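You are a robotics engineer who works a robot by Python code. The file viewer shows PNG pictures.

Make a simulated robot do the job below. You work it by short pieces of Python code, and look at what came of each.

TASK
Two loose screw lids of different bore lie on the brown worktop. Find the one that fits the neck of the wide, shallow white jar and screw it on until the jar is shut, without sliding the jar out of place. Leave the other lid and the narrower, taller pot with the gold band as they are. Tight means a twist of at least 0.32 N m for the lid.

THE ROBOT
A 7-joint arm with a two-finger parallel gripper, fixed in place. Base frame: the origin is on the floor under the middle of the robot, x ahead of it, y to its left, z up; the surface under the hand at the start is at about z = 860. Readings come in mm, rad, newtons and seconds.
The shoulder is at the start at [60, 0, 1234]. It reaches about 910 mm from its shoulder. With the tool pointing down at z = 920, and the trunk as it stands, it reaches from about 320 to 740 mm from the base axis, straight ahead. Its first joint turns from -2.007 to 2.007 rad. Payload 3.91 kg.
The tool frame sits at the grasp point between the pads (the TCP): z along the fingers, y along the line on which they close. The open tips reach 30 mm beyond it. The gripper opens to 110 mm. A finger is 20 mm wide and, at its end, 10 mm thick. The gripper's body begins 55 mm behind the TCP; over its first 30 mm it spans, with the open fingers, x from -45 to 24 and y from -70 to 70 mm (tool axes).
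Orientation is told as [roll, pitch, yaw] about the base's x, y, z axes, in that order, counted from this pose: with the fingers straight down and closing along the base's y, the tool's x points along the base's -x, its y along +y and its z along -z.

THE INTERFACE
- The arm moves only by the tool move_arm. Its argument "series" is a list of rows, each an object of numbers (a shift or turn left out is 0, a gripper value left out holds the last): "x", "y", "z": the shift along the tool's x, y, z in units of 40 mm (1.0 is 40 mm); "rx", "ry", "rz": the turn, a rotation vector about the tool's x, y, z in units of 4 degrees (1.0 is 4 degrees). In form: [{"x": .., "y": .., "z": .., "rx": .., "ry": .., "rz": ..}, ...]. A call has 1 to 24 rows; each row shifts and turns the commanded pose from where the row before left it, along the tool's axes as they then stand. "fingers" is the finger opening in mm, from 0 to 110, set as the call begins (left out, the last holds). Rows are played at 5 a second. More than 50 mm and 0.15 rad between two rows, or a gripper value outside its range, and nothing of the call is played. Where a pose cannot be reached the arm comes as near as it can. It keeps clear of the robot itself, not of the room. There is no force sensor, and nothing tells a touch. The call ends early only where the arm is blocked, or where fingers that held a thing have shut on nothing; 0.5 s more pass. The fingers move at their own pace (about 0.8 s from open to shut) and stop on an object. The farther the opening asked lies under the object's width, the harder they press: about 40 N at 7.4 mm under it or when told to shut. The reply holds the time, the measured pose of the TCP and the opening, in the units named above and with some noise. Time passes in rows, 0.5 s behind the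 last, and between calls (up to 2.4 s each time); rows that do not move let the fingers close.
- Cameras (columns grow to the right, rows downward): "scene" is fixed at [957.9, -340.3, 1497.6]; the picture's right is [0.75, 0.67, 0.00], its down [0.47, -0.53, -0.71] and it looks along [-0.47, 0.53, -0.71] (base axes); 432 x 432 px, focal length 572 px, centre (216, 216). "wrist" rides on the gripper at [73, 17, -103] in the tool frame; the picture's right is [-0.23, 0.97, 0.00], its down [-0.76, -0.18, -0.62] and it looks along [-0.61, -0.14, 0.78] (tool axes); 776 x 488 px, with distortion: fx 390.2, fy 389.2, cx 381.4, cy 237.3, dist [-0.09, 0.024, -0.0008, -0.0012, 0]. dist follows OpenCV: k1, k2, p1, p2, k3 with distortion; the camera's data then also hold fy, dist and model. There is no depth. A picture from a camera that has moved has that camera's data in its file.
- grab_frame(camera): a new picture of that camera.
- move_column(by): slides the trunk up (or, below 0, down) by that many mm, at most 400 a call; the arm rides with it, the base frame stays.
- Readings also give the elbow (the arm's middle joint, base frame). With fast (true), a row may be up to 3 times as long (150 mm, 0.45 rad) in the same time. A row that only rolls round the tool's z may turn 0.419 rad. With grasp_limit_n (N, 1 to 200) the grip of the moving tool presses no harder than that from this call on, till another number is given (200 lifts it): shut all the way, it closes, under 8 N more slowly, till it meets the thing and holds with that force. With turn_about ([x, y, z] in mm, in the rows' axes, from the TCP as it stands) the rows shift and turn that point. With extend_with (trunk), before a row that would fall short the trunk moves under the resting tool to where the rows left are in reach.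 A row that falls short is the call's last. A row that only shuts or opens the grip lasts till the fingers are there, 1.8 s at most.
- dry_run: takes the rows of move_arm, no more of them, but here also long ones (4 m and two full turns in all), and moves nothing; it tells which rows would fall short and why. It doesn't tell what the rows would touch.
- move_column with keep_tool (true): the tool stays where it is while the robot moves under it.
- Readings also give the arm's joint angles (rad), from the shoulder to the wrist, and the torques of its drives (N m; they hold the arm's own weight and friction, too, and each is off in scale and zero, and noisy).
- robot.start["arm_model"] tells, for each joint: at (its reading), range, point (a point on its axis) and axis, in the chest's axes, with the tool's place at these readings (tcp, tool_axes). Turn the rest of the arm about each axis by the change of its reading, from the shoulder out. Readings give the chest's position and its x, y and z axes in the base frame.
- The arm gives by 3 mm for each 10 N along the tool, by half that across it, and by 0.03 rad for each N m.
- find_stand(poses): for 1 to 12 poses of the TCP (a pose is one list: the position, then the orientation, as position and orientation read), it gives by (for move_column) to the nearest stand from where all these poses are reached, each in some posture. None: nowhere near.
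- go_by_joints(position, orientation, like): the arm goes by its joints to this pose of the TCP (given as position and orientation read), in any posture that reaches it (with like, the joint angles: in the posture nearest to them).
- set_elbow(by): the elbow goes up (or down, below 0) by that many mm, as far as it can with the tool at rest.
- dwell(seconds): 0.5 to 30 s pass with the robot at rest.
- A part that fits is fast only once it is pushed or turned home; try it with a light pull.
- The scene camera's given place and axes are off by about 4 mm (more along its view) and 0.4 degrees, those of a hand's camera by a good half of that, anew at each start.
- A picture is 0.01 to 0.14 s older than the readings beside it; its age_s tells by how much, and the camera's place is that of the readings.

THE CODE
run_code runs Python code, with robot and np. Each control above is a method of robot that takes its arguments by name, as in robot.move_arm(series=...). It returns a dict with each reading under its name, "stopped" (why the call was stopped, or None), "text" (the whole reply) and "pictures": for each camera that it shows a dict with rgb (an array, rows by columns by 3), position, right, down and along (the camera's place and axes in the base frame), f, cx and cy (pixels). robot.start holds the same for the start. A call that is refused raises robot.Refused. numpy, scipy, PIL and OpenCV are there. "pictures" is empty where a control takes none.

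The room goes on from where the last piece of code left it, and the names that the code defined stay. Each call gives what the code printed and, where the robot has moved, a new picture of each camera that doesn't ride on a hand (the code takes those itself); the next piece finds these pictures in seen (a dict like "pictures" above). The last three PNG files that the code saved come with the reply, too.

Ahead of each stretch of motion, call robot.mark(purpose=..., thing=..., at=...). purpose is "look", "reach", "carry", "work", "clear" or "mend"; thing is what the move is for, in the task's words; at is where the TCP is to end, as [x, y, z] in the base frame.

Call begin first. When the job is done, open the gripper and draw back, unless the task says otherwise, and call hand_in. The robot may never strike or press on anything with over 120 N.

Request:
begin()

```text
The code runs in /workdir/runs/start0.
clock: 0.0
position: [604.4, 248.0, 1104.1]
orientation: [0.0, -0.002, -0.001]
grip_width: 110.1
joint angles: [-0.387, 0.867, 0.077, 1.314, -0.073, 0.962, 0.48]
joint torques: [0.83, -20.28, 2.12, -7.79, 0.15, -0.02, -0.04]
elbow: [357.5, 121.7, 1457.6]
trunk travel left (down, up): [-819.0, 171.0]
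chest position: [0.2, 0.3, 1233.2]
chest axes: [[1.0, -0.0002, -0.0002], [0.0002, 1.0, -0.0001], [0.0002, 0.0001, 1.0]]
at 0 s; pictures: scene
```

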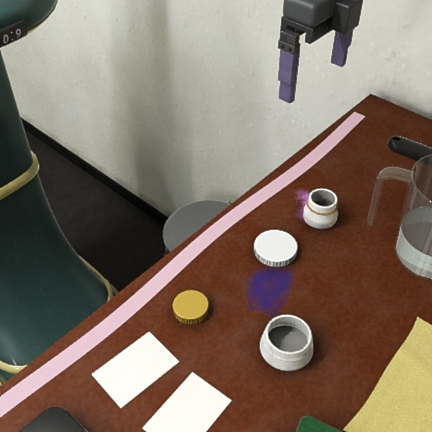

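```python
import cv2
from PIL import Image
print({k:v for k,v in robot.start.items() if k!='pictures'})
s=robot.grab_frame(camera='scene'); w=robot.grab_frame(camera='wrist')
S=s['pictures']['scene']; W0=w['pictures']['wrist']
for P in (S,W0): print({k:v for k,v in P.items() if k!='rgb'})
Image.fromarray(S['rgb']).resize((1296,1296),Image.LANCZOS).save('s.png')
Image.fromarray(W0['rgb']).resize((1552,976),Image.LANCZOS).save('w.png')
print(w['text'])
```

```text
{'stopped': None, 'text': 'clock: 0.0\nposition: [604.4, 248.0, 1104.1]\norientation: [0.0, -0.002, -0.001]\ngrip_width: 110.1\njoint angles: [-0.387, 0.867, 0.077, 1.314, -0.073, 0.962, 0.48]\njoint torques: [0.83, -20.28, 2.12, -7.79, 0.15, -0.02, -0.04]\nelbow: [357.5, 121.7, 1457.6]\ntrunk travel left (down, up): [-819.0, 171.0]\nchest position: [0.2, 0.3, 1233.2]\nchest axes: [[1.0, -0.0002, -0.0002], [0.0002, 1.0, -0.0001], [0.0002, 0.0001, 1.0]]', 'clock': 0.0, 'position': [604.4, 248.0, 1104.1], 'orientation': [0.0, -0.002, -0.001], 'grip_width': 110.1, 'joint angles': [-0.387, 0.867, 0.077, 1.314, -0.073, 0.962, 0.48], 'joint torques': [0.83, -20.28, 2.12, -7.79, 0.15, -0.02, -0.04], 'elbow': [357.5, 121.7, 1457.6], 'trunk travel left (down, up)': [-819.0, 171.0], 'chest position': [0.2, 0.3, 1233.2], 'chest axes': [[1.0, -0.0002, -0.0002], [0.0002, 1.0, -0.0001], [0.0002, 0.0001, 1.0]], 'arm_model': {'at': [-0.38764, 0.86673, 0.07662, 1.31441, -0.07278, 0.9622, 0.47944], 'range': [[-1.95477, 1.95477], [-0.31416, 2.70526], [-2.56563, 2.56563], [0.03491, 2.56563], [-2.86234, 2.86234], [-2.00713, 2.00713], [-3.00197, 3.00197]], 'point': [[59.8, -0.1, -99.8], [59.7, -0.1, 0.2], [142.0, 33.5, 75.7], [355.2, 123.6, 223.3], [448.0, 168.7, 197.1], [602.5, 248.7, 76.2], [602.6, 248.7, 6.2]], 'axis': [[0.0002, 0.0001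, -1.0], [-0.378, 0.9258, 0.0], [0.7055, 0.2881, 0.6475], [-0.4228, 0.9044, 0.0583], [0.7291, 0.3777, -0.5708], [-0.4608, 0.8875, -0.0014], [0.0016, -0.0008, -1.0]], 'slides': [False, False, False, False, False, False, False], 'tcp': [602.8, 248.6, -128.8], 'tool_axes': [[-1.0, 0.0004, -0.0016], [0.0004, 1.0, -0.0008], [0.0016, -0.0008, -1.0]]}}
{'position': array([ 957.9, -340.3, 1497.6]), 'right': array([0.746 , 0.6659, 0.    ]), 'down': array([ 0.4707, -0.5273, -0.7074]), 'along': array([-0.4711,  0.5277, -0.7068]), 'f': 572.4, 'cx': 216.0, 'cy': 216.0, 'age_s': 0.02}
{'position': array([ 529.2,  265. , 1207. ]), 'right': array([2.272e-01, 9.739e-01, 7.000e-04]), 'down': array([ 0.7615, -0.1781,  0.6232]), 'along': array([ 0.6071, -0.1411, -0.782 ]), 'f': 390.2, 'cx': 381.4, 'cy': 237.3, 'fy': 389.2, 'dist': array([-0.09  ,  0.024 , -0.0008, -0.0012,  0.    ]), 'model': 'radial', 'age_s': 0.038}
taken
at 0 s; pictures: s.png, w.png
```

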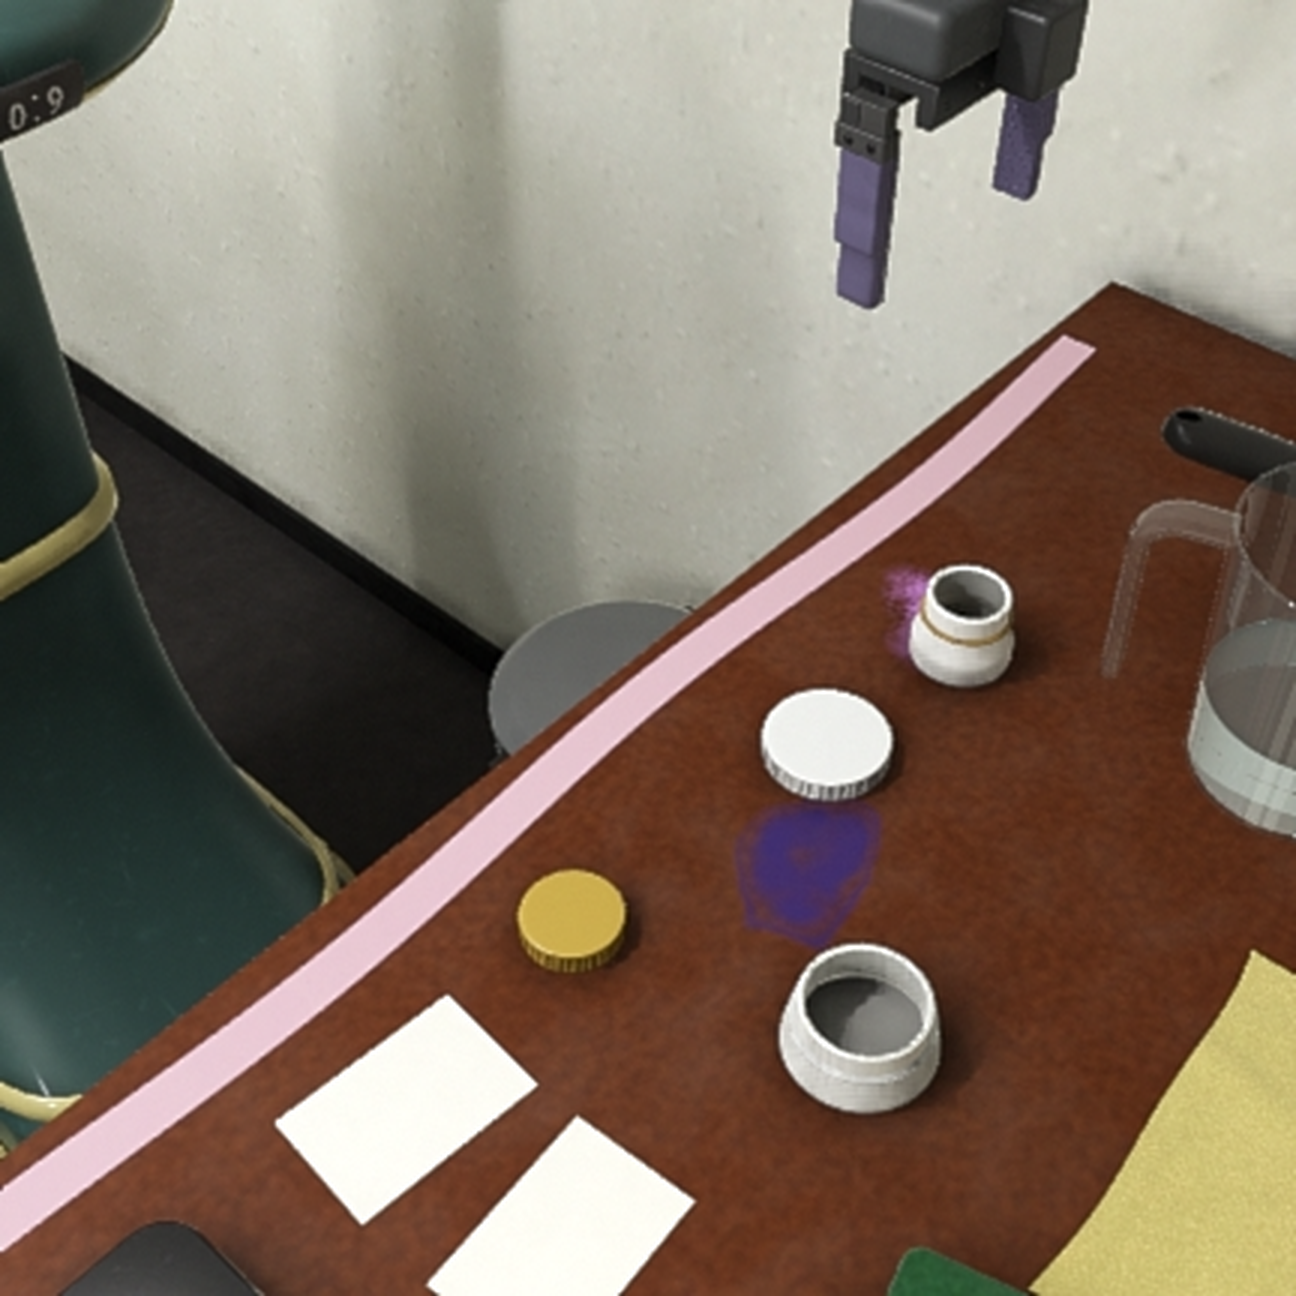

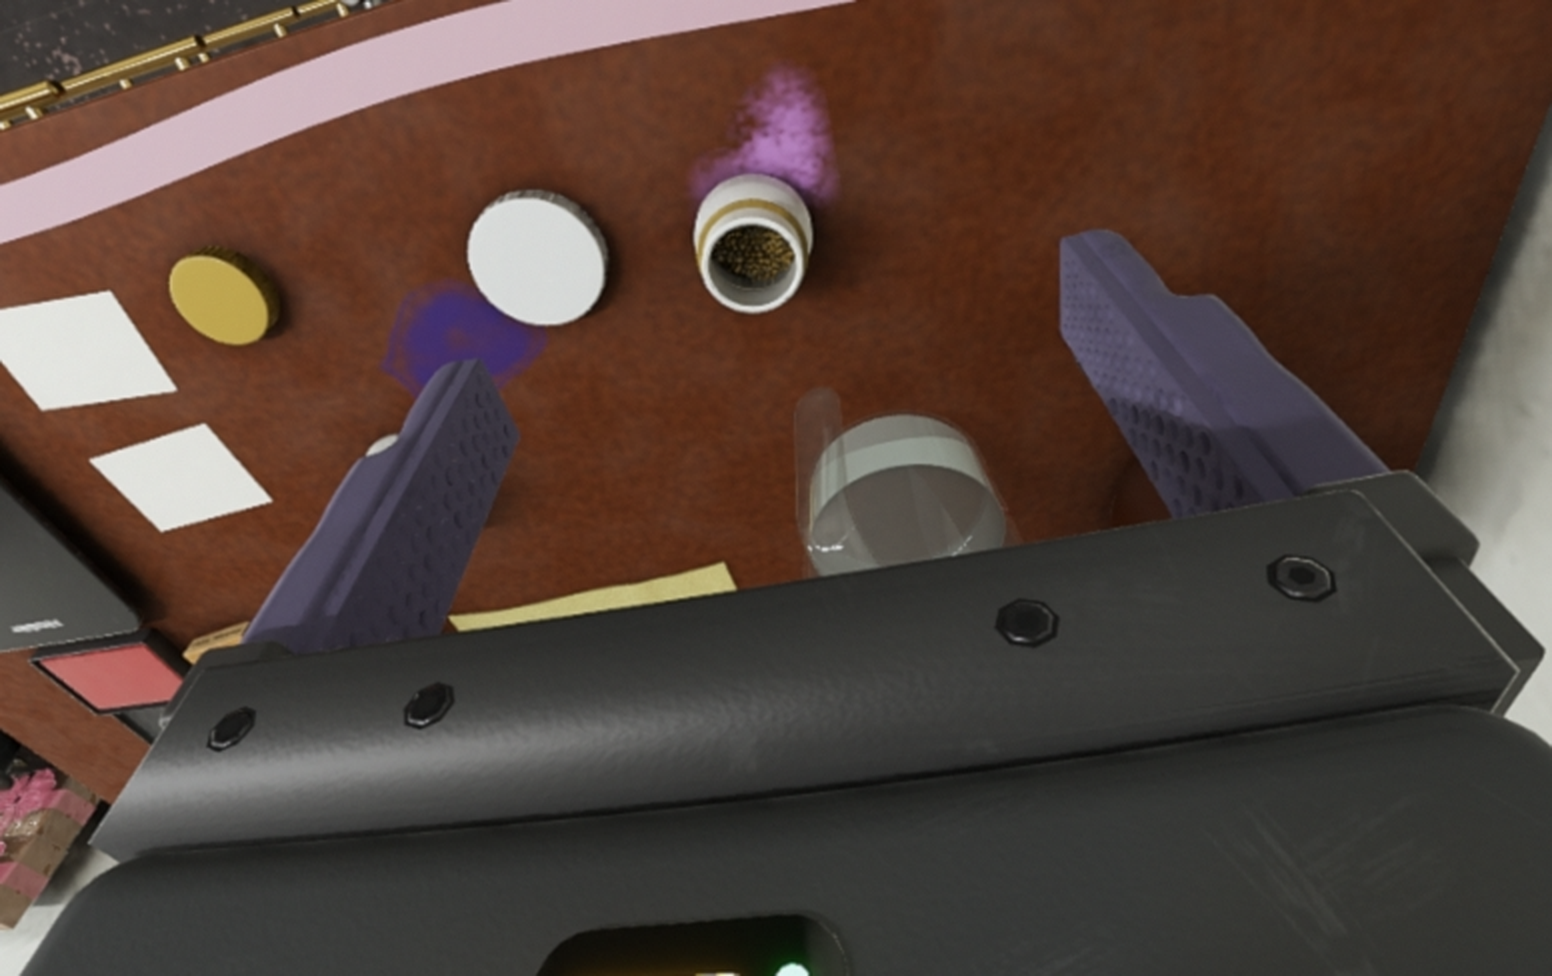

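```python
from scipy.spatial.transform import Rotation as Rot
from scipy.optimize import least_squares
from scipy import ndimage as ndi
def grab(cam,n=6):
    rs=[robot.grab_frame(camera=cam) for _ in range(n)]
    ps=[r['pictures'][cam] for r in rs]
    P=dict(ps[-1]); P['rgb']=np.mean([p['rgb'].astype(float) for p in ps],0).round().astype(np.uint8)
    for k in ('position','right','down','along'): P[k]=np.mean([p[k] for p in ps],0)
    return P
def KD(P):
    return np.array([[P['f'],0,P['cx']],[0,P.get('fy',P['f']),P['cy']],[0,0,1.]]), np.array(P.get('dist',np.zeros(5)),float)
def RM(P): return np.array([P['right'],P['down'],P['along']])
def proj(P,X):
    X=np.atleast_2d(X).astype(float); c=(X-P['position'])@RM(P).T
    K,D=KD(P); return cv2.projectPoints(c,np.zeros(3),np.zeros(3),K,D)[0][:,0]
def ray(P,uv):
    K,D=KD(P); uv=np.atleast_2d(uv).astype(float)
    n=cv2.undistortPointsIter(uv[:,None],K,D,None,None,(3,50,1e-9))[:,0]
    d=np.c_[n,np.ones(len(n))]@RM(P); return d/np.linalg.norm(d,axis=1)[:,None]
def onz(P,uv,z):
    d=ray(P,uv); t=(z-P['position'][2])/d[:,2]; return P['position']+d*t[:,None]
def tri(obs):
    A=np.zeros((3,3));b=np.zeros(3)
    for P,uv in obs:
        d=ray(P,uv)[0];M=np.eye(3)-np.outer(d,d);A+=M;b+=M@P['position']
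    X=np.linalg.solve(A,b); return X,[np.round(proj(P,X)[0]-uv,1) for P,uv in obs]
def crop(P,x0,y0,x1,y1,k,name,curves=()):
    im=cv2.resize(P['rgb'][y0:y1,x0:x1],None,fx=k,fy=k,interpolation=cv2.INTER_CUBIC).copy()
    for c in curves:
        for p in c: cv2.circle(im,(int(round((p[0]-x0+.5)*k-.5)),int(round((p[1]-y0+.5)*k-.5))),1,(255,0,0),-1)
    Image.fromarray(im).save(name)
S=grab('scene');W0=grab('wrist')
pairs={'white':((827,738),(537,260)),'gold':((572,913),(219,299)),'pot':((969,592),(752,264)),
'p1':((447,995),(110,291)),'p2':((537,1084),(177,390)),'p3':((362,1224),(43,410)),'p4':((578,1116),(205,424)),'p5':((695,1201),(272,500)),'p6':((427,1285),(90,460))}
for k,(a,b) in pairs.items():
    print(k,*tri([(S,(np.array(a)+.5)/3-.5),(W0,(np.array(b)+.5)/2-.5)]))
crop(S,245,300,330,385,12,'a.png'); crop(S,240,175,350,280,10,'b.png'); crop(W0,220,70,420,180,7,'c.png')
```

```text
white [645.66165258 135.4184074  873.9763985 ] [array([-2.1, -0.1]), array([2.8, 2.1])]
gold [625.11930064 -22.65203466 874.07851265] [array([-1.8, -0.5]), array([2.6, 1.5])]
pot [656.14034618 233.62089307 908.68717058] [array([-2.3,  0.3]), array([3.2, 2.7])]
p1 [609.55914016 -84.81712256 863.52828292] [array([-1.4, -0.5]), array([2.1, 1.1])]
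p2 [668.78285276 -90.2642275  863.18231823] [array([-2. , -0.5]), array([2.4, 1.2])]
p3 [ 660.92254477 -179.47723933  861.94740954] [array([-1.5, -0.5]), array([1.9, 0.8])]
p4 [691.92682179 -89.68724843 863.19216442] [array([-1.9, -0.4]), array([2.2, 1.1])]
p5 [751.2768523  -86.26233107 862.18804138] [array([-2.7, -0.4]), array([2.6, 1.4])]
p6 [ 697.81523213 -179.49316602  861.59229639] [array([-1.8, -0.5]), array([2. , 0.8])]
at 0 s; pictures: a.png, b.png, c.png
```

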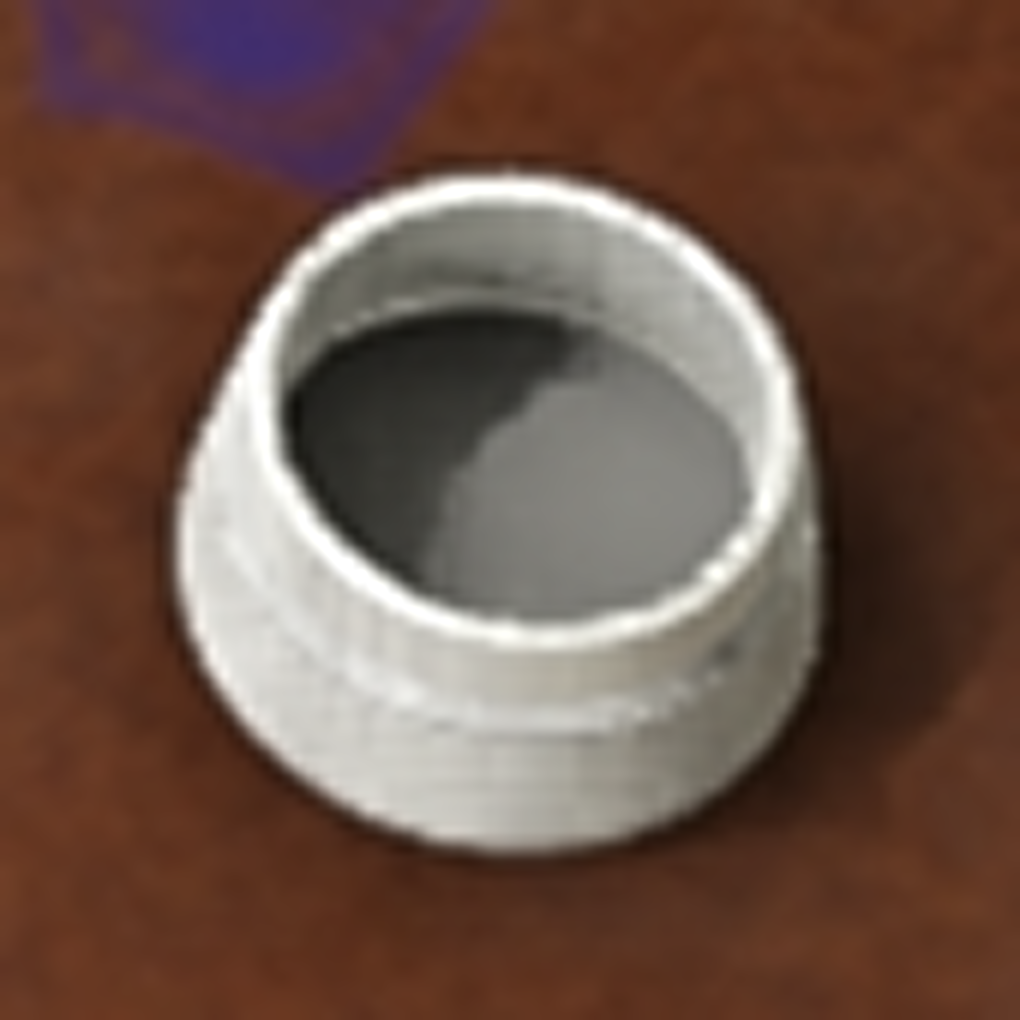

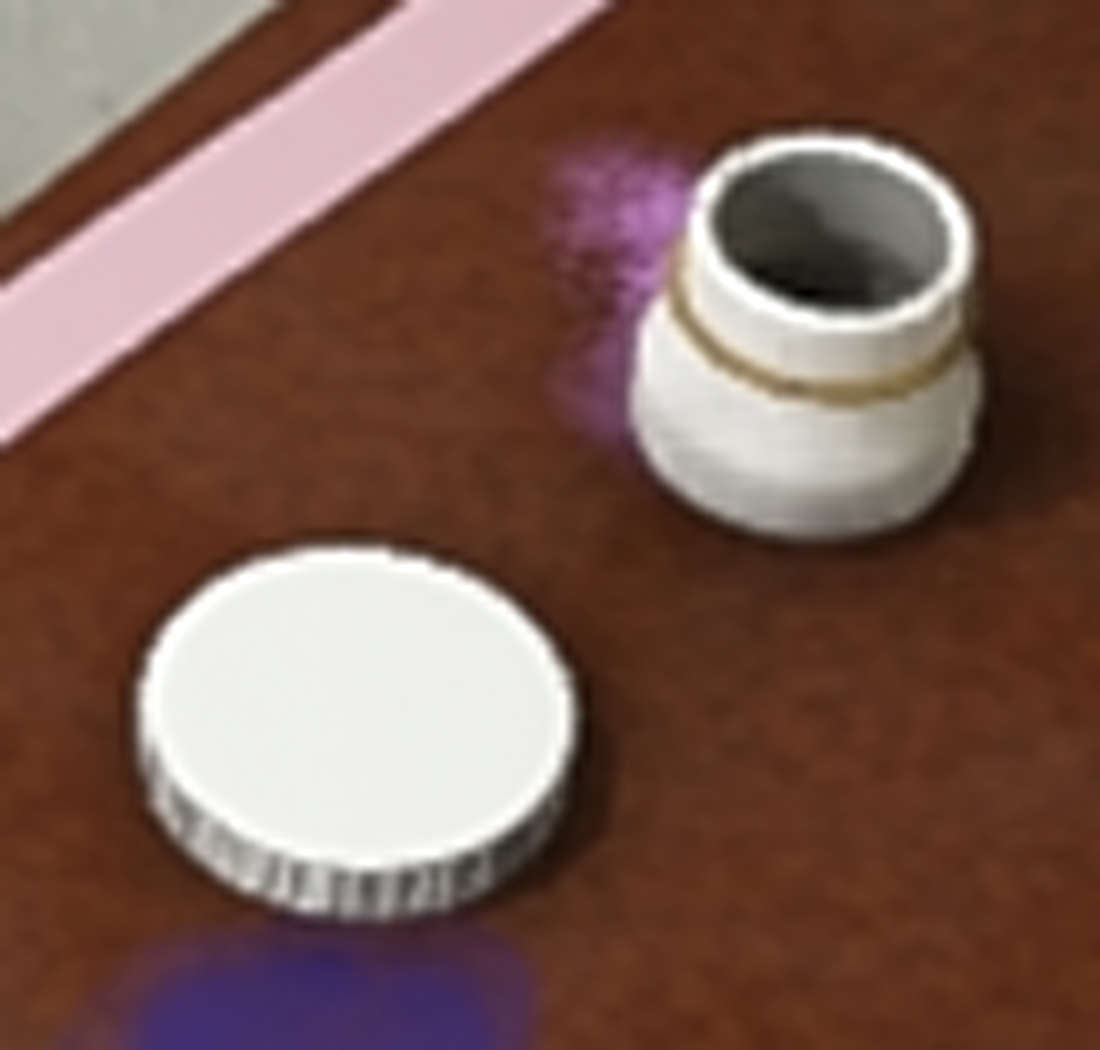

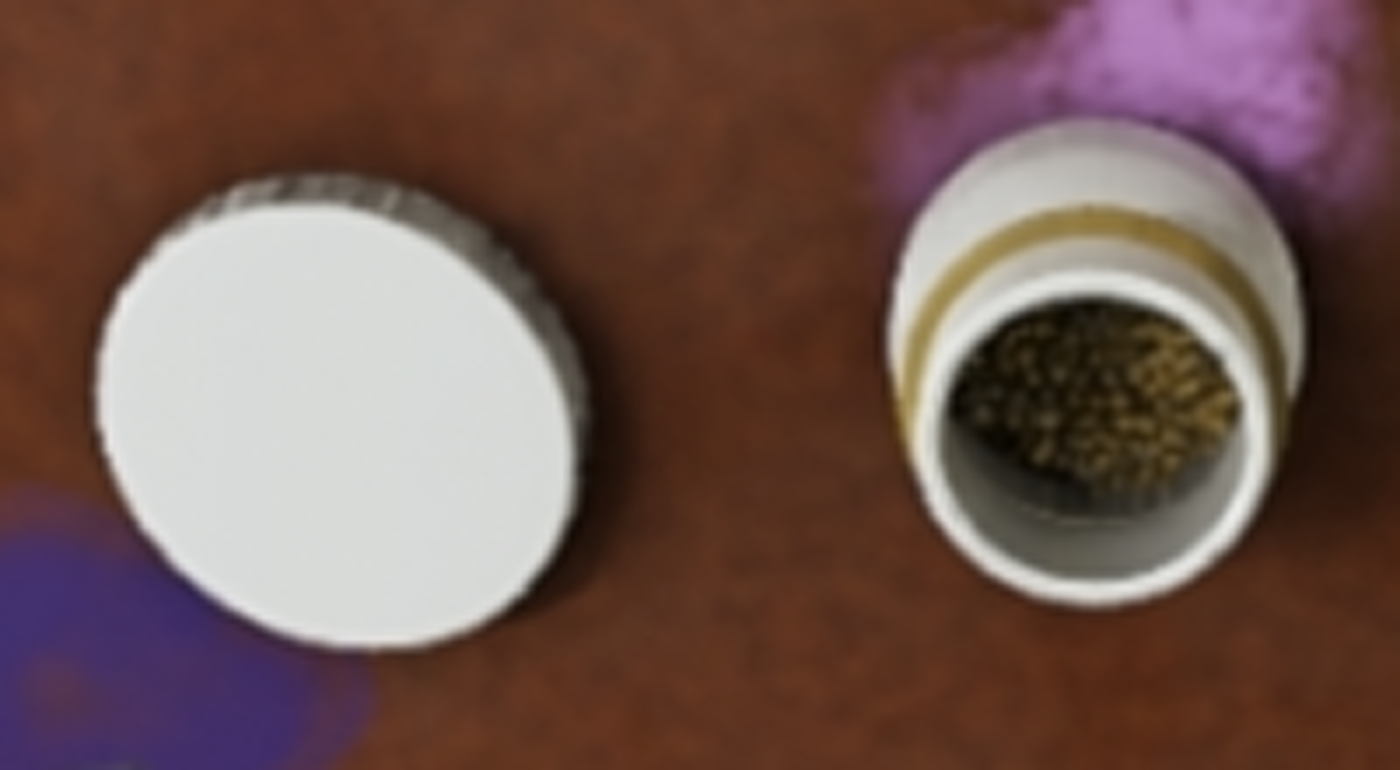

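```python
def fitc(xy):
    A=np.c_[2*xy,np.ones(len(xy))];s=np.linalg.lstsq(A,(xy**2).sum(1),rcond=None)[0]
    r=np.sqrt(s[2]+s[0]**2+s[1]**2);return np.round([s[0],s[1],2*r,np.std(np.linalg.norm(xy-s[:2],axis=1))],2)
def un(pts,x0,y0,k): return (np.array(pts)+.5)/k-.5+[x0,y0]
rim=un([(510,172),(400,192),(310,255),(250,360),(262,465),(330,570),(440,632),(550,648),(660,628),(750,565),(800,450),(785,350),(720,255),(620,192)],245,300,12)
base=un([(176,550),(195,650),(260,750),(380,828),(520,856),(660,828),(770,740),(818,640)],245,300,12)
for z in (890,895,900,905): print(z,fitc(onz(S,rim,z)[:,:2]))
for z in (860,865,870): print('base',z,fitc(onz(S,base,z)[:,:2]))
wl=un([(345,545),(240,568),(160,640),(139,705),(165,785),(250,850),(370,871),(480,843),(555,780),(578,712),(550,630),(460,565)],240,175,10)
print('white',fitc(onz(S,wl,874)[:,:2]))
wl2=un([(300,202),(190,228),(115,305),(96,385),(125,490),(200,585),(300,640),(390,651),(490,618),(560,535),(576,450),(545,350),(480,270),(390,218)],220,70,7)
print('white w',fitc(onz(W0,wl2,874)[:,:2]))
pot=un([(820,131),(735,155),(688,225),(730,298),(835,330),(930,305),(974,240),(930,165)],240,175,10)
print('pot',fitc(onz(S,pot,908)[:,:2]))
g=un([(517,915),(572,869),(627,912),(572,958)],0,0,3); print('gold',fitc(onz(S,g,874)[:,:2]))
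import inspect
print([m for m in dir(robot) if not m.startswith('_')])
```

```text
890 [7.578e+02 1.909e+01 5.767e+01 3.400e-01]
895 [7.5945e+02 1.6130e+01 5.7200e+01 3.4000e-01]
900 [7.611e+02 1.317e+01 5.672e+01 3.400e-01]
905 [7.6274e+02 1.0210e+01 5.6250e+01 3.3000e-01]
base 860 [7.5793e+02 1.8230e+01 6.8490e+01 1.6000e-01]
base 865 [7.5949e+02 1.5410e+01 6.7950e+01 1.6000e-01]
base 870 [7.6106e+02 1.2600e+01 6.7420e+01 1.6000e-01]
white [647.12 138.48  64.38   0.76]
white w [6.4498e+02 1.3242e+02 6.1830e+01 2.1000e-01]
pot [6.5837e+02 2.3620e+02 4.3270e+01 6.5000e-01]
gold [ 6.2726e+02 -2.1410e+01  4.8790e+01  8.0000e-02]
['Refused', 'start']
at 0 s; pictures: none, as the robot has not moved
```

```python
print(w.keys())
poses=[[645,134,892,0,0,1.4],[645,134,960,0,0,1.4],[758,15,975,0,0,2.8],[758,15,900,0,0,2.8],[758,15,900,0,0,0],[758,15,895,0,0,-2.8],[775,15,960,0,0,2.8],[775,15,895,0,0,2.8]]
print(robot.find_stand(poses=poses)['text'])
print(robot.find_stand(poses=poses[:6])['text'])
R0=np.diag([-1.,1,-1])
def Rof(o): return Rot.from_euler('xyz',o).as_matrix()@R0
Rs=Rof(robot.start['orientation']);ps=np.array(robot.start['position'])
camR=RM(W0)@Rs; camp=Rs.T@(W0['position']-ps); print(camR,camp)
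def camat(p,yaw):
    R=Rof([0,0,yaw]);P=dict(W0);M=camR@R.T;P['right'],P['down'],P['along']=M;P['position']=np.array(p)+R@camp;return P
for p,y in [((604,248,1024),0),((625,190,1010),.3),((635,160,1000),.4),((640,145,990),.5),((645,135,960),.6),((645,135,960),.9),((645,135,892),.6),((645,135,892),0.3),((645,135,960),0)]:
    print(p,y,proj(camat(p,y),[[758,15,893],[645,134,874],[656,234,908]]).round().tolist())
# jug
print(tri([(S,np.array((1110,676))/3),(W0,np.array((820,395))/2)]))
print(onz(S,np.array([(1192,760),(1230,810),(1290,834)])/3,861))
```

```text
dict_keys(['stopped', 'text', 'taken', 'pictures'])
by: None
by: None
[[-2.26226934e-01  9.74126713e-01 -2.47546929e-04]
 [-7.62922595e-01 -1.77338411e-01 -6.21675399e-01]
 [-6.05675583e-01 -1.40492830e-01  7.83212917e-01]] [  75.0110121    16.92479151 -103.05022802]
(604, 248, 1024) 0 [[177.0, 315.0], [245.0, 176.0], [379.0, 185.0]]
(625, 190, 1010) 0.3 [[145.0, 260.0], [292.0, 118.0], [452.0, 169.0]]
(635, 160, 1000) 0.4 [[153.0, 244.0], [336.0, 107.0], [503.0, 177.0]]
(640, 145, 990) 0.5 [[147.0, 234.0], [361.0, 107.0], [526.0, 195.0]]
(645, 135, 960) 0.6 [[120.0, 242.0], [380.0, 124.0], [553.0, 237.0]]
(645, 135, 960) 0.9 [[62.0, 170.0], [381.0, 123.0], [510.0, 271.0]]
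(645, 135, 892) 0.6 [[45.0, 336.0], [380.0, 195.0], [611.0, 347.0]]
(645, 135, 892) 0.3 [[134.0, 388.0], [380.0, 196.0], [668.0, 296.0]]
(645, 135, 960) 0 [[250.0, 327.0], [380.0, 125.0], [612.0, 132.0]]
(array([734.98654526, 247.12264624, 891.0799334 ]), [array([-1.4,  0.4]), array([1.7, 1.4])])
[[785.36061286 255.1446093  861.        ]
 [814.82005097 238.78089386 861.        ]
 [843.15209672 244.39083182 861.        ]]
at 0 s; pictures: scene
```

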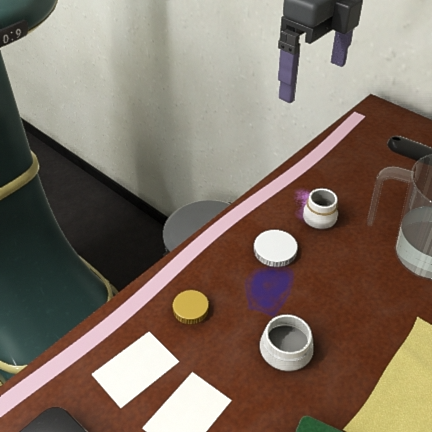

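```python
for p in poses+[[758,15,900,0,0,1.4],[758,15,900,0,0,-1.4],[750,15,900,0,0,0],[740,15,900,0,0,0],[720,15,900,0,0,0]]:
    print(p,robot.find_stand(poses=[p])['text'])
def row(p0,Ra,p1,Rb):
    d=Ra.T@(np.array(p1)-p0)/40; r=np.degrees(Rot.from_matrix(Ra.T@Rb).as_rotvec())/4
    return dict(zip(('x','y','z','rx','ry','rz'),map(float,np.r_[d,r])))
def rows(p0,Ra,wps):
    out=[]
    for p,R in wps: out.append(row(p0,Ra,p,R));p0,Ra=np.array(p,float),R
    return out
for p in ([758,15,1100],[758,15,1000],[758,15,950],[758,15,900],[775,15,1100],[790,15,1030]):
    print(p,robot.dry_run(series=rows(ps,Rs,[(p,Rof([0,0,0]))]))['text'])
```

```text
[645, 134, 892, 0, 0, 1.4] by: -100.0
[645, 134, 960, 0, 0, 1.4] by: 0.0
[758, 15, 975, 0, 0, 2.8] by: None
[758, 15, 900, 0, 0, 2.8] by: None
[758, 15, 900, 0, 0, 0] by: None
[758, 15, 895, 0, 0, -2.8] by: None
[775, 15, 960, 0, 0, 2.8] by: None
[775, 15, 895, 0, 0, 2.8] by: None
[758, 15, 900, 0, 0, 1.4] by: None
[758, 15, 900, 0, 0, -1.4] by: None
[750, 15, 900, 0, 0, 0] by: None
[740, 15, 900, 0, 0, 0] by: None
[720, 15, 900, 0, 0, 0] by: -100.0
[758, 15, 1100] every row is in reach
[758, 15, 1000] every row is in reach
[758, 15, 950] every row is in reach
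[758, 15, 900] would fall short: row 1 (row 1: the arm is stretched; short by 10.0 mm and 0.0 rad; the last pose is in reach with the trunk moved by -50.0 mm; with extend_with the robot looks for a place from which the rows are in reach)
[775, 15, 1100] would fall short: row 1 (row 1: the arm is stretched; short by 22.0 mm and 0.0 rad; no clear posture reaches the last pose from here; it does with the tool turned by [0.367, -0.367, 0.0] rad about the base axes; with extend_with the robot looks for a place from which the rows are in reach)
[790, 15, 1030] would fall short: row 1 (row 1: the arm is stretched; short by 44.0 mm and 0.0 rad; no clear posture reaches the last pose from here; it does with the tool turned by [0.0, -0.524, 0.0] rad about the base axes; with extend_with the robot looks for a place from which the rows are in reach)
at 0 s; pictures: scene
```

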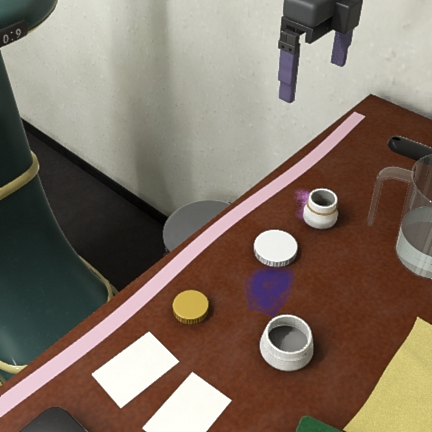

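```python
robot.mark(purpose='reach',thing='white screw lid',at=[645,134,893])
r=robot.move_column(by=-110); print(r['text'])
W1=grab('wrist'); S1=grab('scene'); r1=r
Image.fromarray(W1['rgb']).resize((1552,976),Image.LANCZOS).save('w.png')
p=np.array(r['position']);R=Rof(r['orientation'])
wps=[([645,134,950],Rof([0,0,.7])),([645,134,893],Rof([0,0,.7])),([660,120,950],Rof([0,0,1.0])),([758,15,955],Rof([0,0,2.8])),([758,15,905],Rof([0,0,2.8])),([758,15,900],Rof([0,0,0])),([758,15,895],Rof([0,0,-2.8])),([762,15,895],Rof([0,0,-2.8]))]
print(robot.dry_run(series=rows(p,R,wps))['text'])
```

```text
clock: 1.9
position: [604.1, 248.5, 995.2]
orientation: [0.001, -0.002, -0.001]
grip_width: 110.1
joint angles: [-0.389, 0.866, 0.073, 1.312, -0.07, 0.965, 0.476]
joint torques: [1.91, -19.89, 1.79, -7.25, 0.2, -0.14, 0.1]
elbow: [356.0, 125.8, 1346.9]
trunk travel left (down, up): [-709.0, 281.0]
chest position: [-0.3, -0.5, 1122.5]
chest axes: [[1.0, -0.0002, -0.0001], [0.0002, 1.0, 0.0], [0.0001, 0.0, 1.0]]
every row is in reach
at 2 s; pictures: scene, w.png
```

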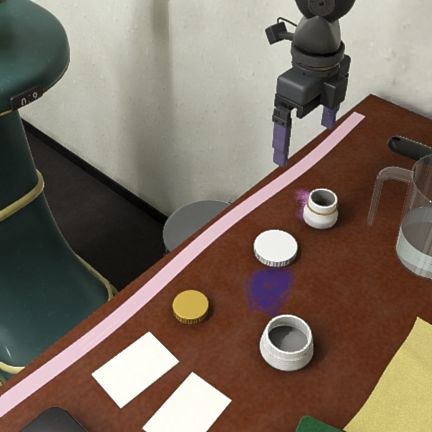

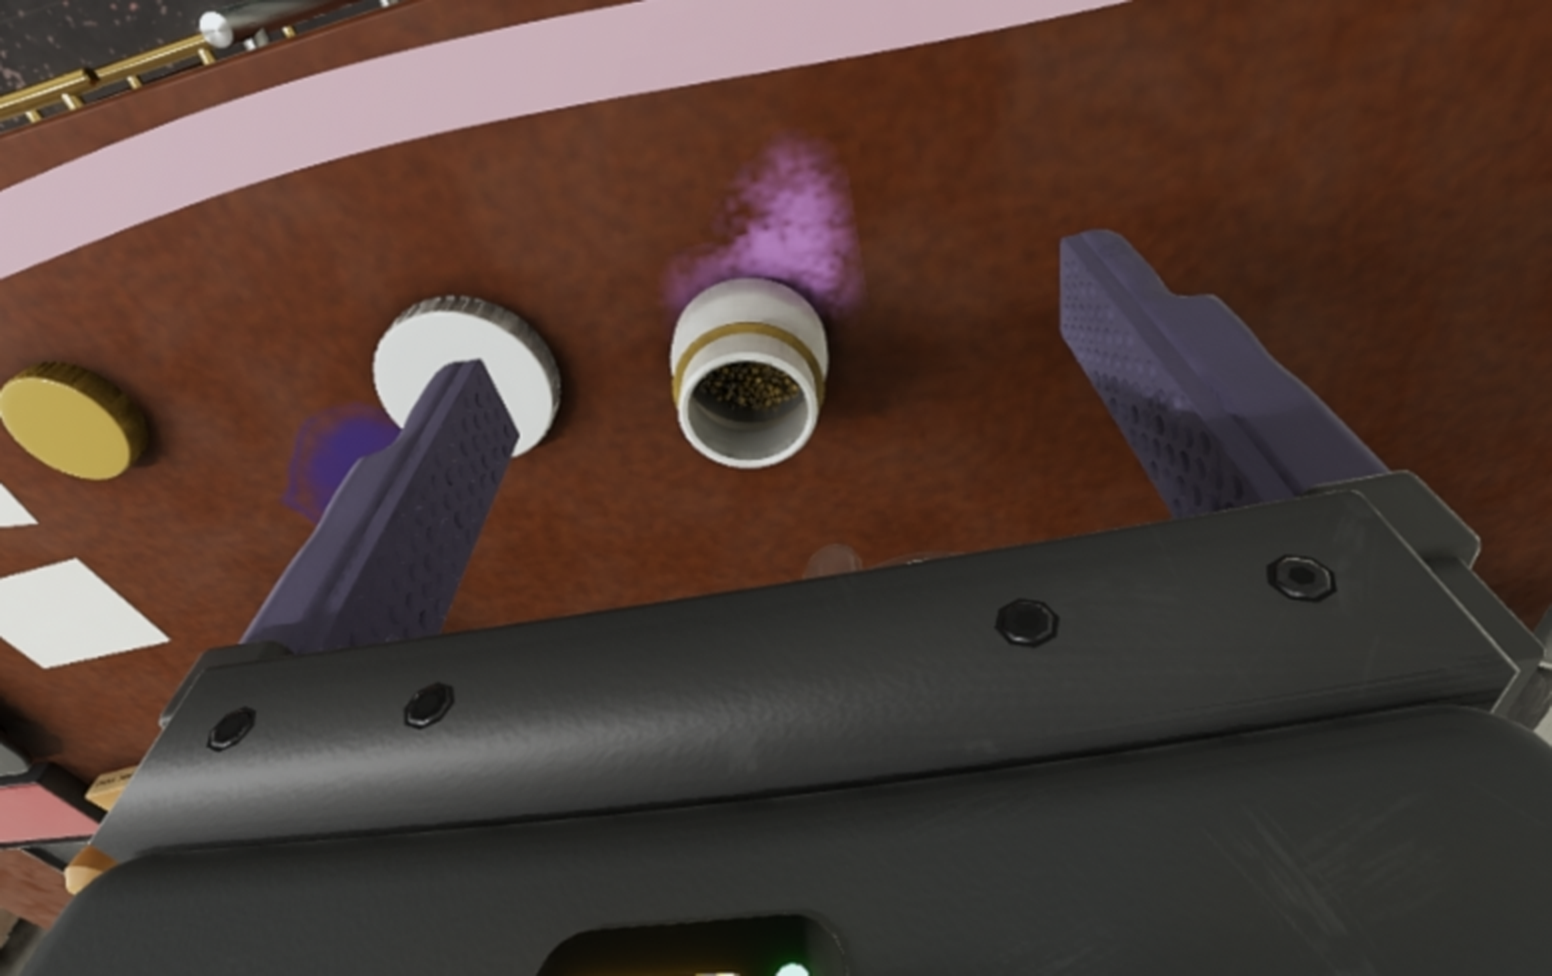

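```python
def smooth(n): 
    t=np.arange(1,n+1)/n; return t*t*(3-2*t)
def state(r): return np.array(r['position']),Rof(r['orientation'])
p,R=state(r)
tgt=np.array([645,134,965.])
wps=[(np.r_[(p+(tgt-p)*s)[:2],p[2]+(tgt[2]-p[2])*s**2],Rof([0,0,.7*s])) for s in smooth(9)]
r=robot.move_arm(series=rows(p,R,wps),fingers=84); print(r['text']); r2=r
W2=grab('wrist'); S2=grab('scene')
Image.fromarray(W2['rgb']).resize((1552,976),Image.LANCZOS).save('w.png')
```

```text
clock: 4.2
position: [643.9, 135.4, 965.4]
orientation: [0.001, -0.001, 0.7]
grip_width: 84.2
joint angles: [-0.094, 0.925, 0.244, 1.316, -0.241, 0.93, -0.311]
joint torques: [2.15, -20.93, 2.98, -6.61, 0.18, -0.11, 0.1]
elbow: [391.3, 37.6, 1325.3]
joints allow a turn about the tool's z of: [4.014, -3.142]
trunk travel left (down, up): [-709.0, 281.0]
chest position: [-0.3, -0.4, 1122.4]
chest axes: [[1.0, -0.0002, -0.0002], [0.0002, 1.0, 0.0], [0.0002, 0.0, 1.0]]
at 4 s; pictures: scene, w.png
```

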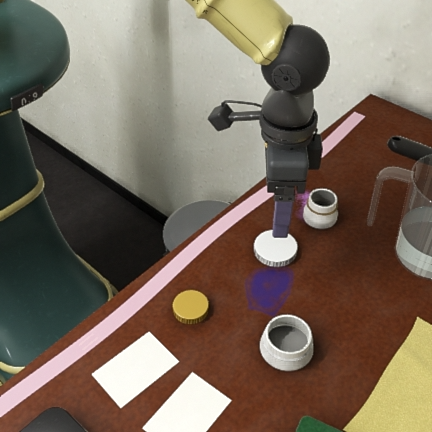

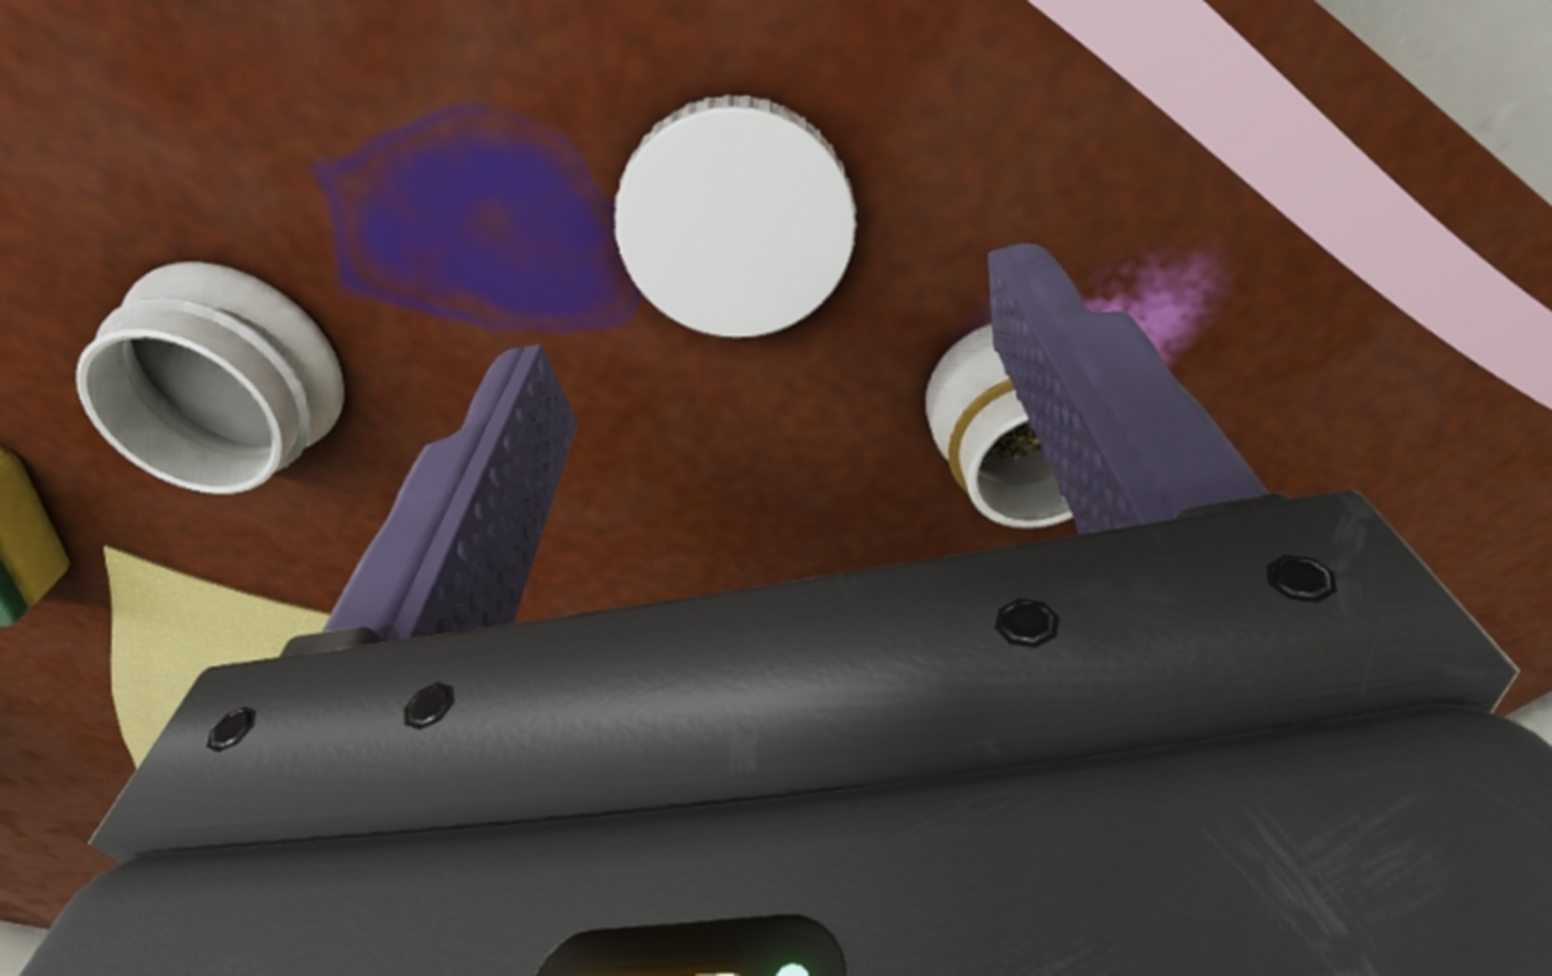

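```python
crop(W2,25,115,185,260,8,'a.png'); 
def toolpts(P,X):
    R=RM(P).T@camR; p=P['position']-R@camp
    return np.atleast_2d(X)@R.T+p
for P,rr in((W0,robot.start),(W1,r1),(W2,r2)):
    p,R=state(rr); print(R.T@(P['position']-p), (RM(P)@R).round(4).tolist())
tips=[[sx*10,sy*42.1,30] for sx in(1,-1) for sy in (1,-1)]+[[10,52.1,30],[10,-52.1,30]]
c=proj(W2,toolpts(W2,tips));print(c)
crop(W2,200,150,320,270,8,'b.png',[c]);crop(W2,470,100,590,220,8,'c.png',[c])
```

```text
[  75.0110121    16.92479151 -103.05022802] [[-0.2262, 0.9741, -0.0002], [-0.7629, -0.1773, -0.6217], [-0.6057, -0.1405, 0.7832]]
[  73.60691561   14.93023255 -104.03254361] [[-0.2262, 0.974, 0.0014], [-0.7624, -0.1761, -0.6226], [-0.6063, -0.1419, 0.7826]]
[  72.80999541   15.36631629 -104.55754823] [[-0.2268, 0.974, -0.0006], [-0.7628, -0.178, -0.6217], [-0.6056, -0.1406, 0.7833]]
[[489.08324392 134.16881862]
 [272.18502775 179.67270962]
 [492.38663341 180.69535923]
 [290.61856627 219.80338723]
 [516.56940917 128.70408414]
 [248.94080552 184.80434014]]
at 4 s; pictures: a.png, b.png, c.png
```

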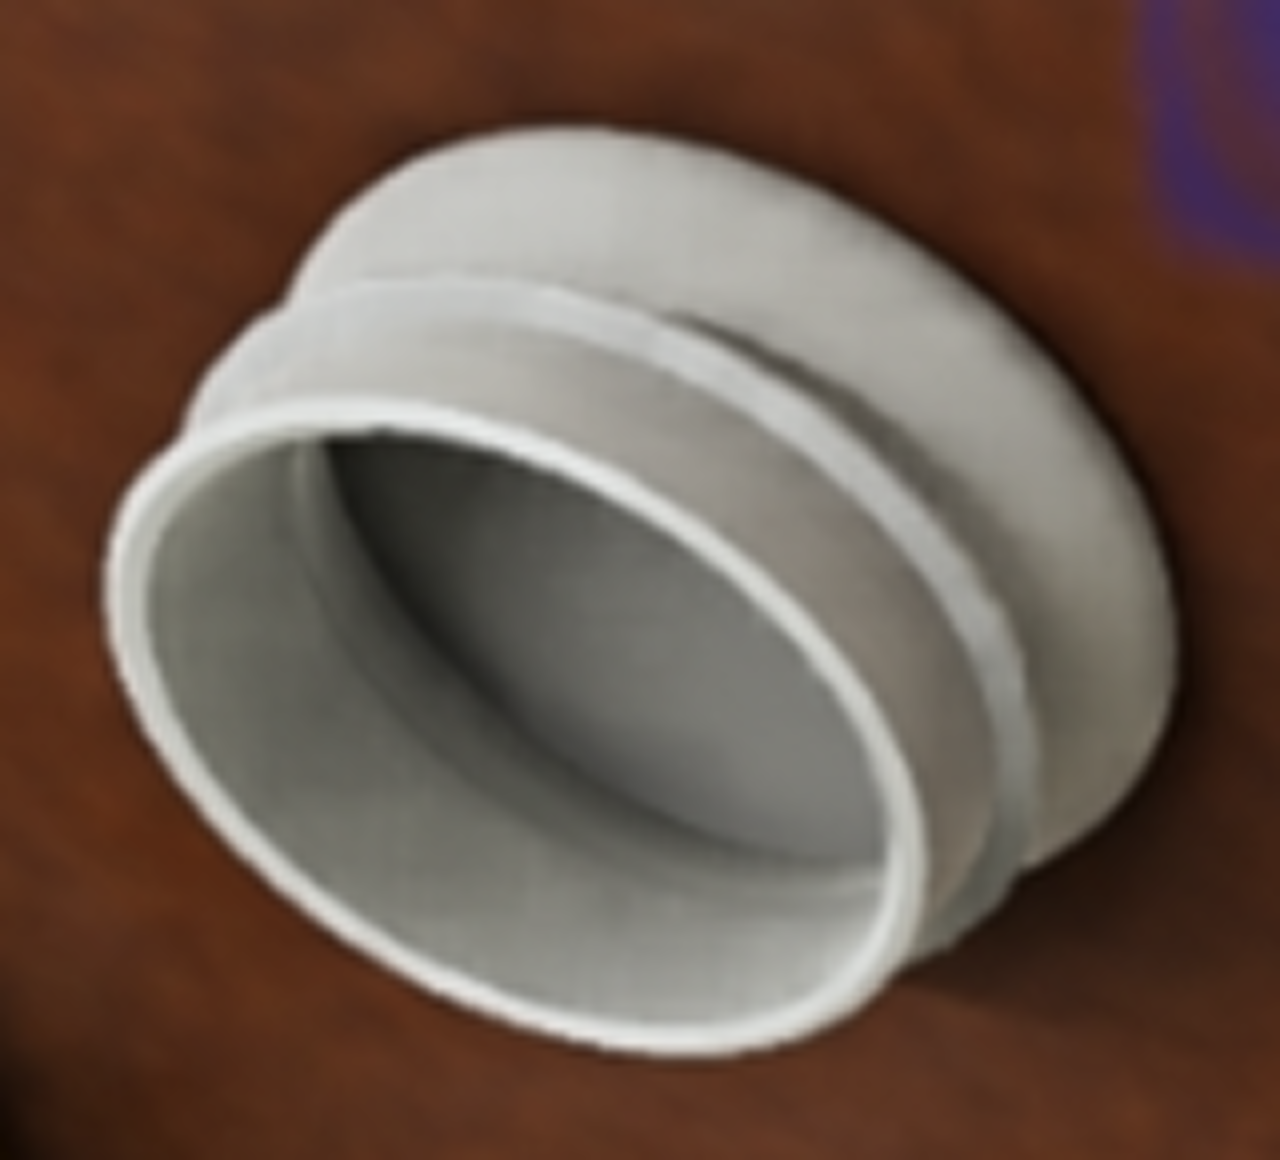

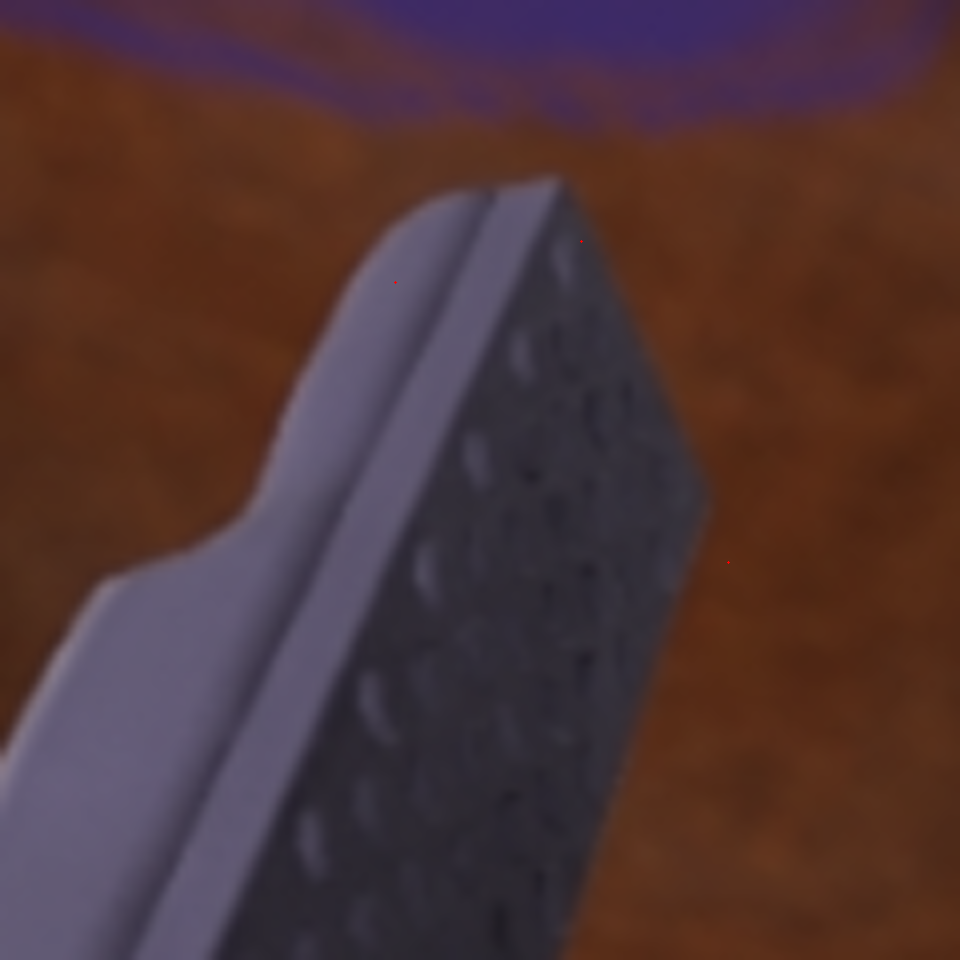

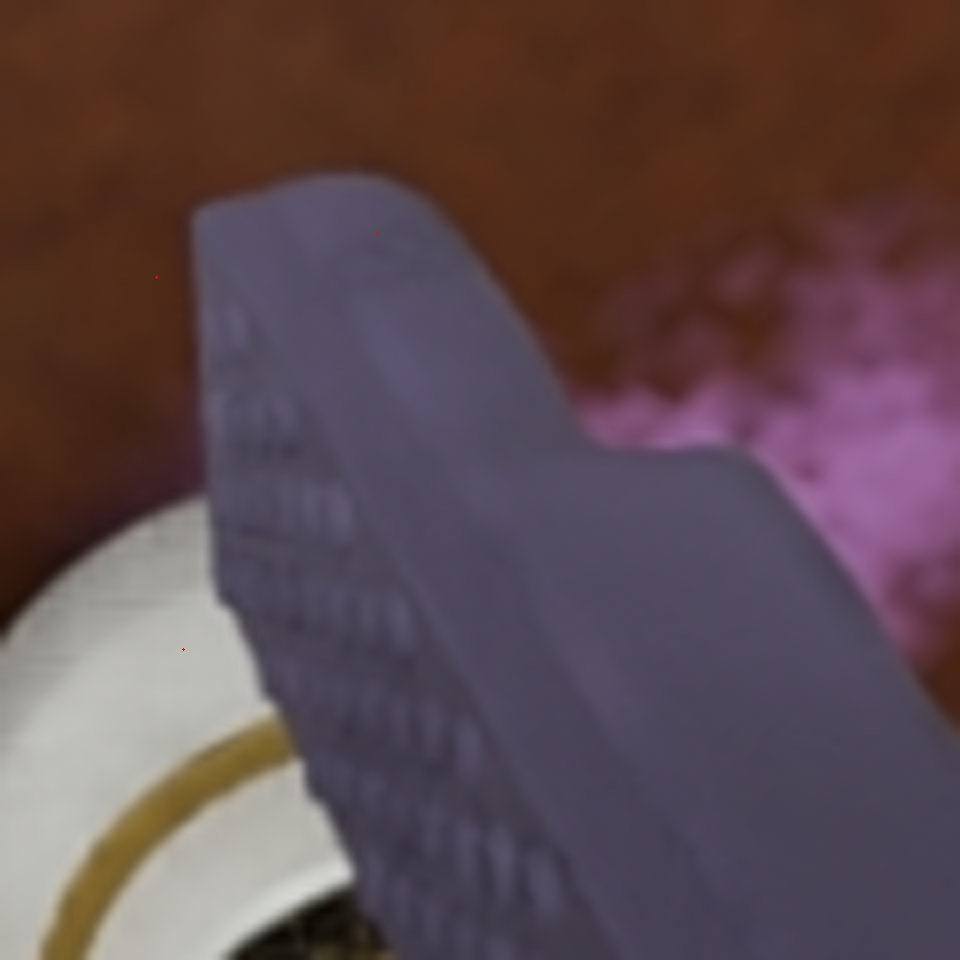

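```python
for i in range(3): 
    P=robot.grab_frame(camera='wrist')['pictures']['wrist'];print(P['position'],P['along'])
camp=np.array([73,17,-103.])
M=np.mean([RM(P)@state(rr)[1] for P,rr in((W0,robot.start),(W1,r1),(W2,r2))],0);U,_,Vt=np.linalg.svd(M);camR=U@Vt
def tcpof(P):
    R=RM(P).T@camR; U,_,Vt=np.linalg.svd(R);R=U@Vt; return P['position']-R@camp,R
def eul(R): return Rot.from_matrix(R@R0.T).as_euler('xyz')
am=robot.start['arm_model']
def fk(r):
    q=np.array(r['joint angles'])-am['at'];T=np.eye(4)
    for a,pt,d in zip(am['axis'],am['point'],q):
        a=np.array(a)/np.linalg.norm(a);Q=Rot.from_rotvec(a*d).as_matrix();Ti=np.eye(4);Ti[:3,:3]=Q;Ti[:3,3]=np.array(pt)-Q@pt;T=T@Ti
    return np.array(r['chest position'])+np.array(r['chest axes']).T@(T[:3,:3]@am['tcp']+T[:3,3])
for P,rr in((W0,robot.start),(W1,r1),(W2,r2)): print(tcpof(P)[0].round(1),eul(tcpof(P)[1]).round(4),rr['position'],fk(rr).round(1))
def ortho(P,z,x0=500,x1=900,y0=-220,y1=450,res=1.):
    X,Y=np.meshgrid(np.arange(x0,x1,res),np.arange(y0,y1,res),indexing='ij')
    pts=np.c_[X.ravel(),Y.ravel(),np.full(X.size,z)]
    uv=proj(P,pts).reshape(*X.shape,2).astype(np.float32)
    return cv2.remap(P['rgb'],uv[...,0],uv[...,1],cv2.INTER_CUBIC)
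O=[ortho(P,860) for P in (W0,W1,W2,S)]
Image.fromarray(np.vstack([np.hstack(O[:2]),np.hstack(O[2:])])).save('o.png')
```

```text
[ 578.3  100.1 1069.9] [ 0.5538  0.2837 -0.7828]
[ 578.3  100.1 1069.9] [ 0.5538  0.2837 -0.7828]
[ 578.3  100.1 1069.9] [ 0.5538  0.2837 -0.7828]
[ 602.4  248.  1104.1] [ 0.0005 -0.0017 -0.0008] [604.4, 248.0, 1104.1] [ 603.3  248.6 1104.2]
[603.5 246.3 996.3] [-0.0004 -0.0025 -0.0008] [604.1, 248.5, 995.2] [603.1 247.6 994.7]
[645.  134.3 966.9] [ 0.0018 -0.0008  0.6996] [643.9, 135.4, 965.4] [643.5 134.7 965.2]
at 4 s; pictures: o.png
```

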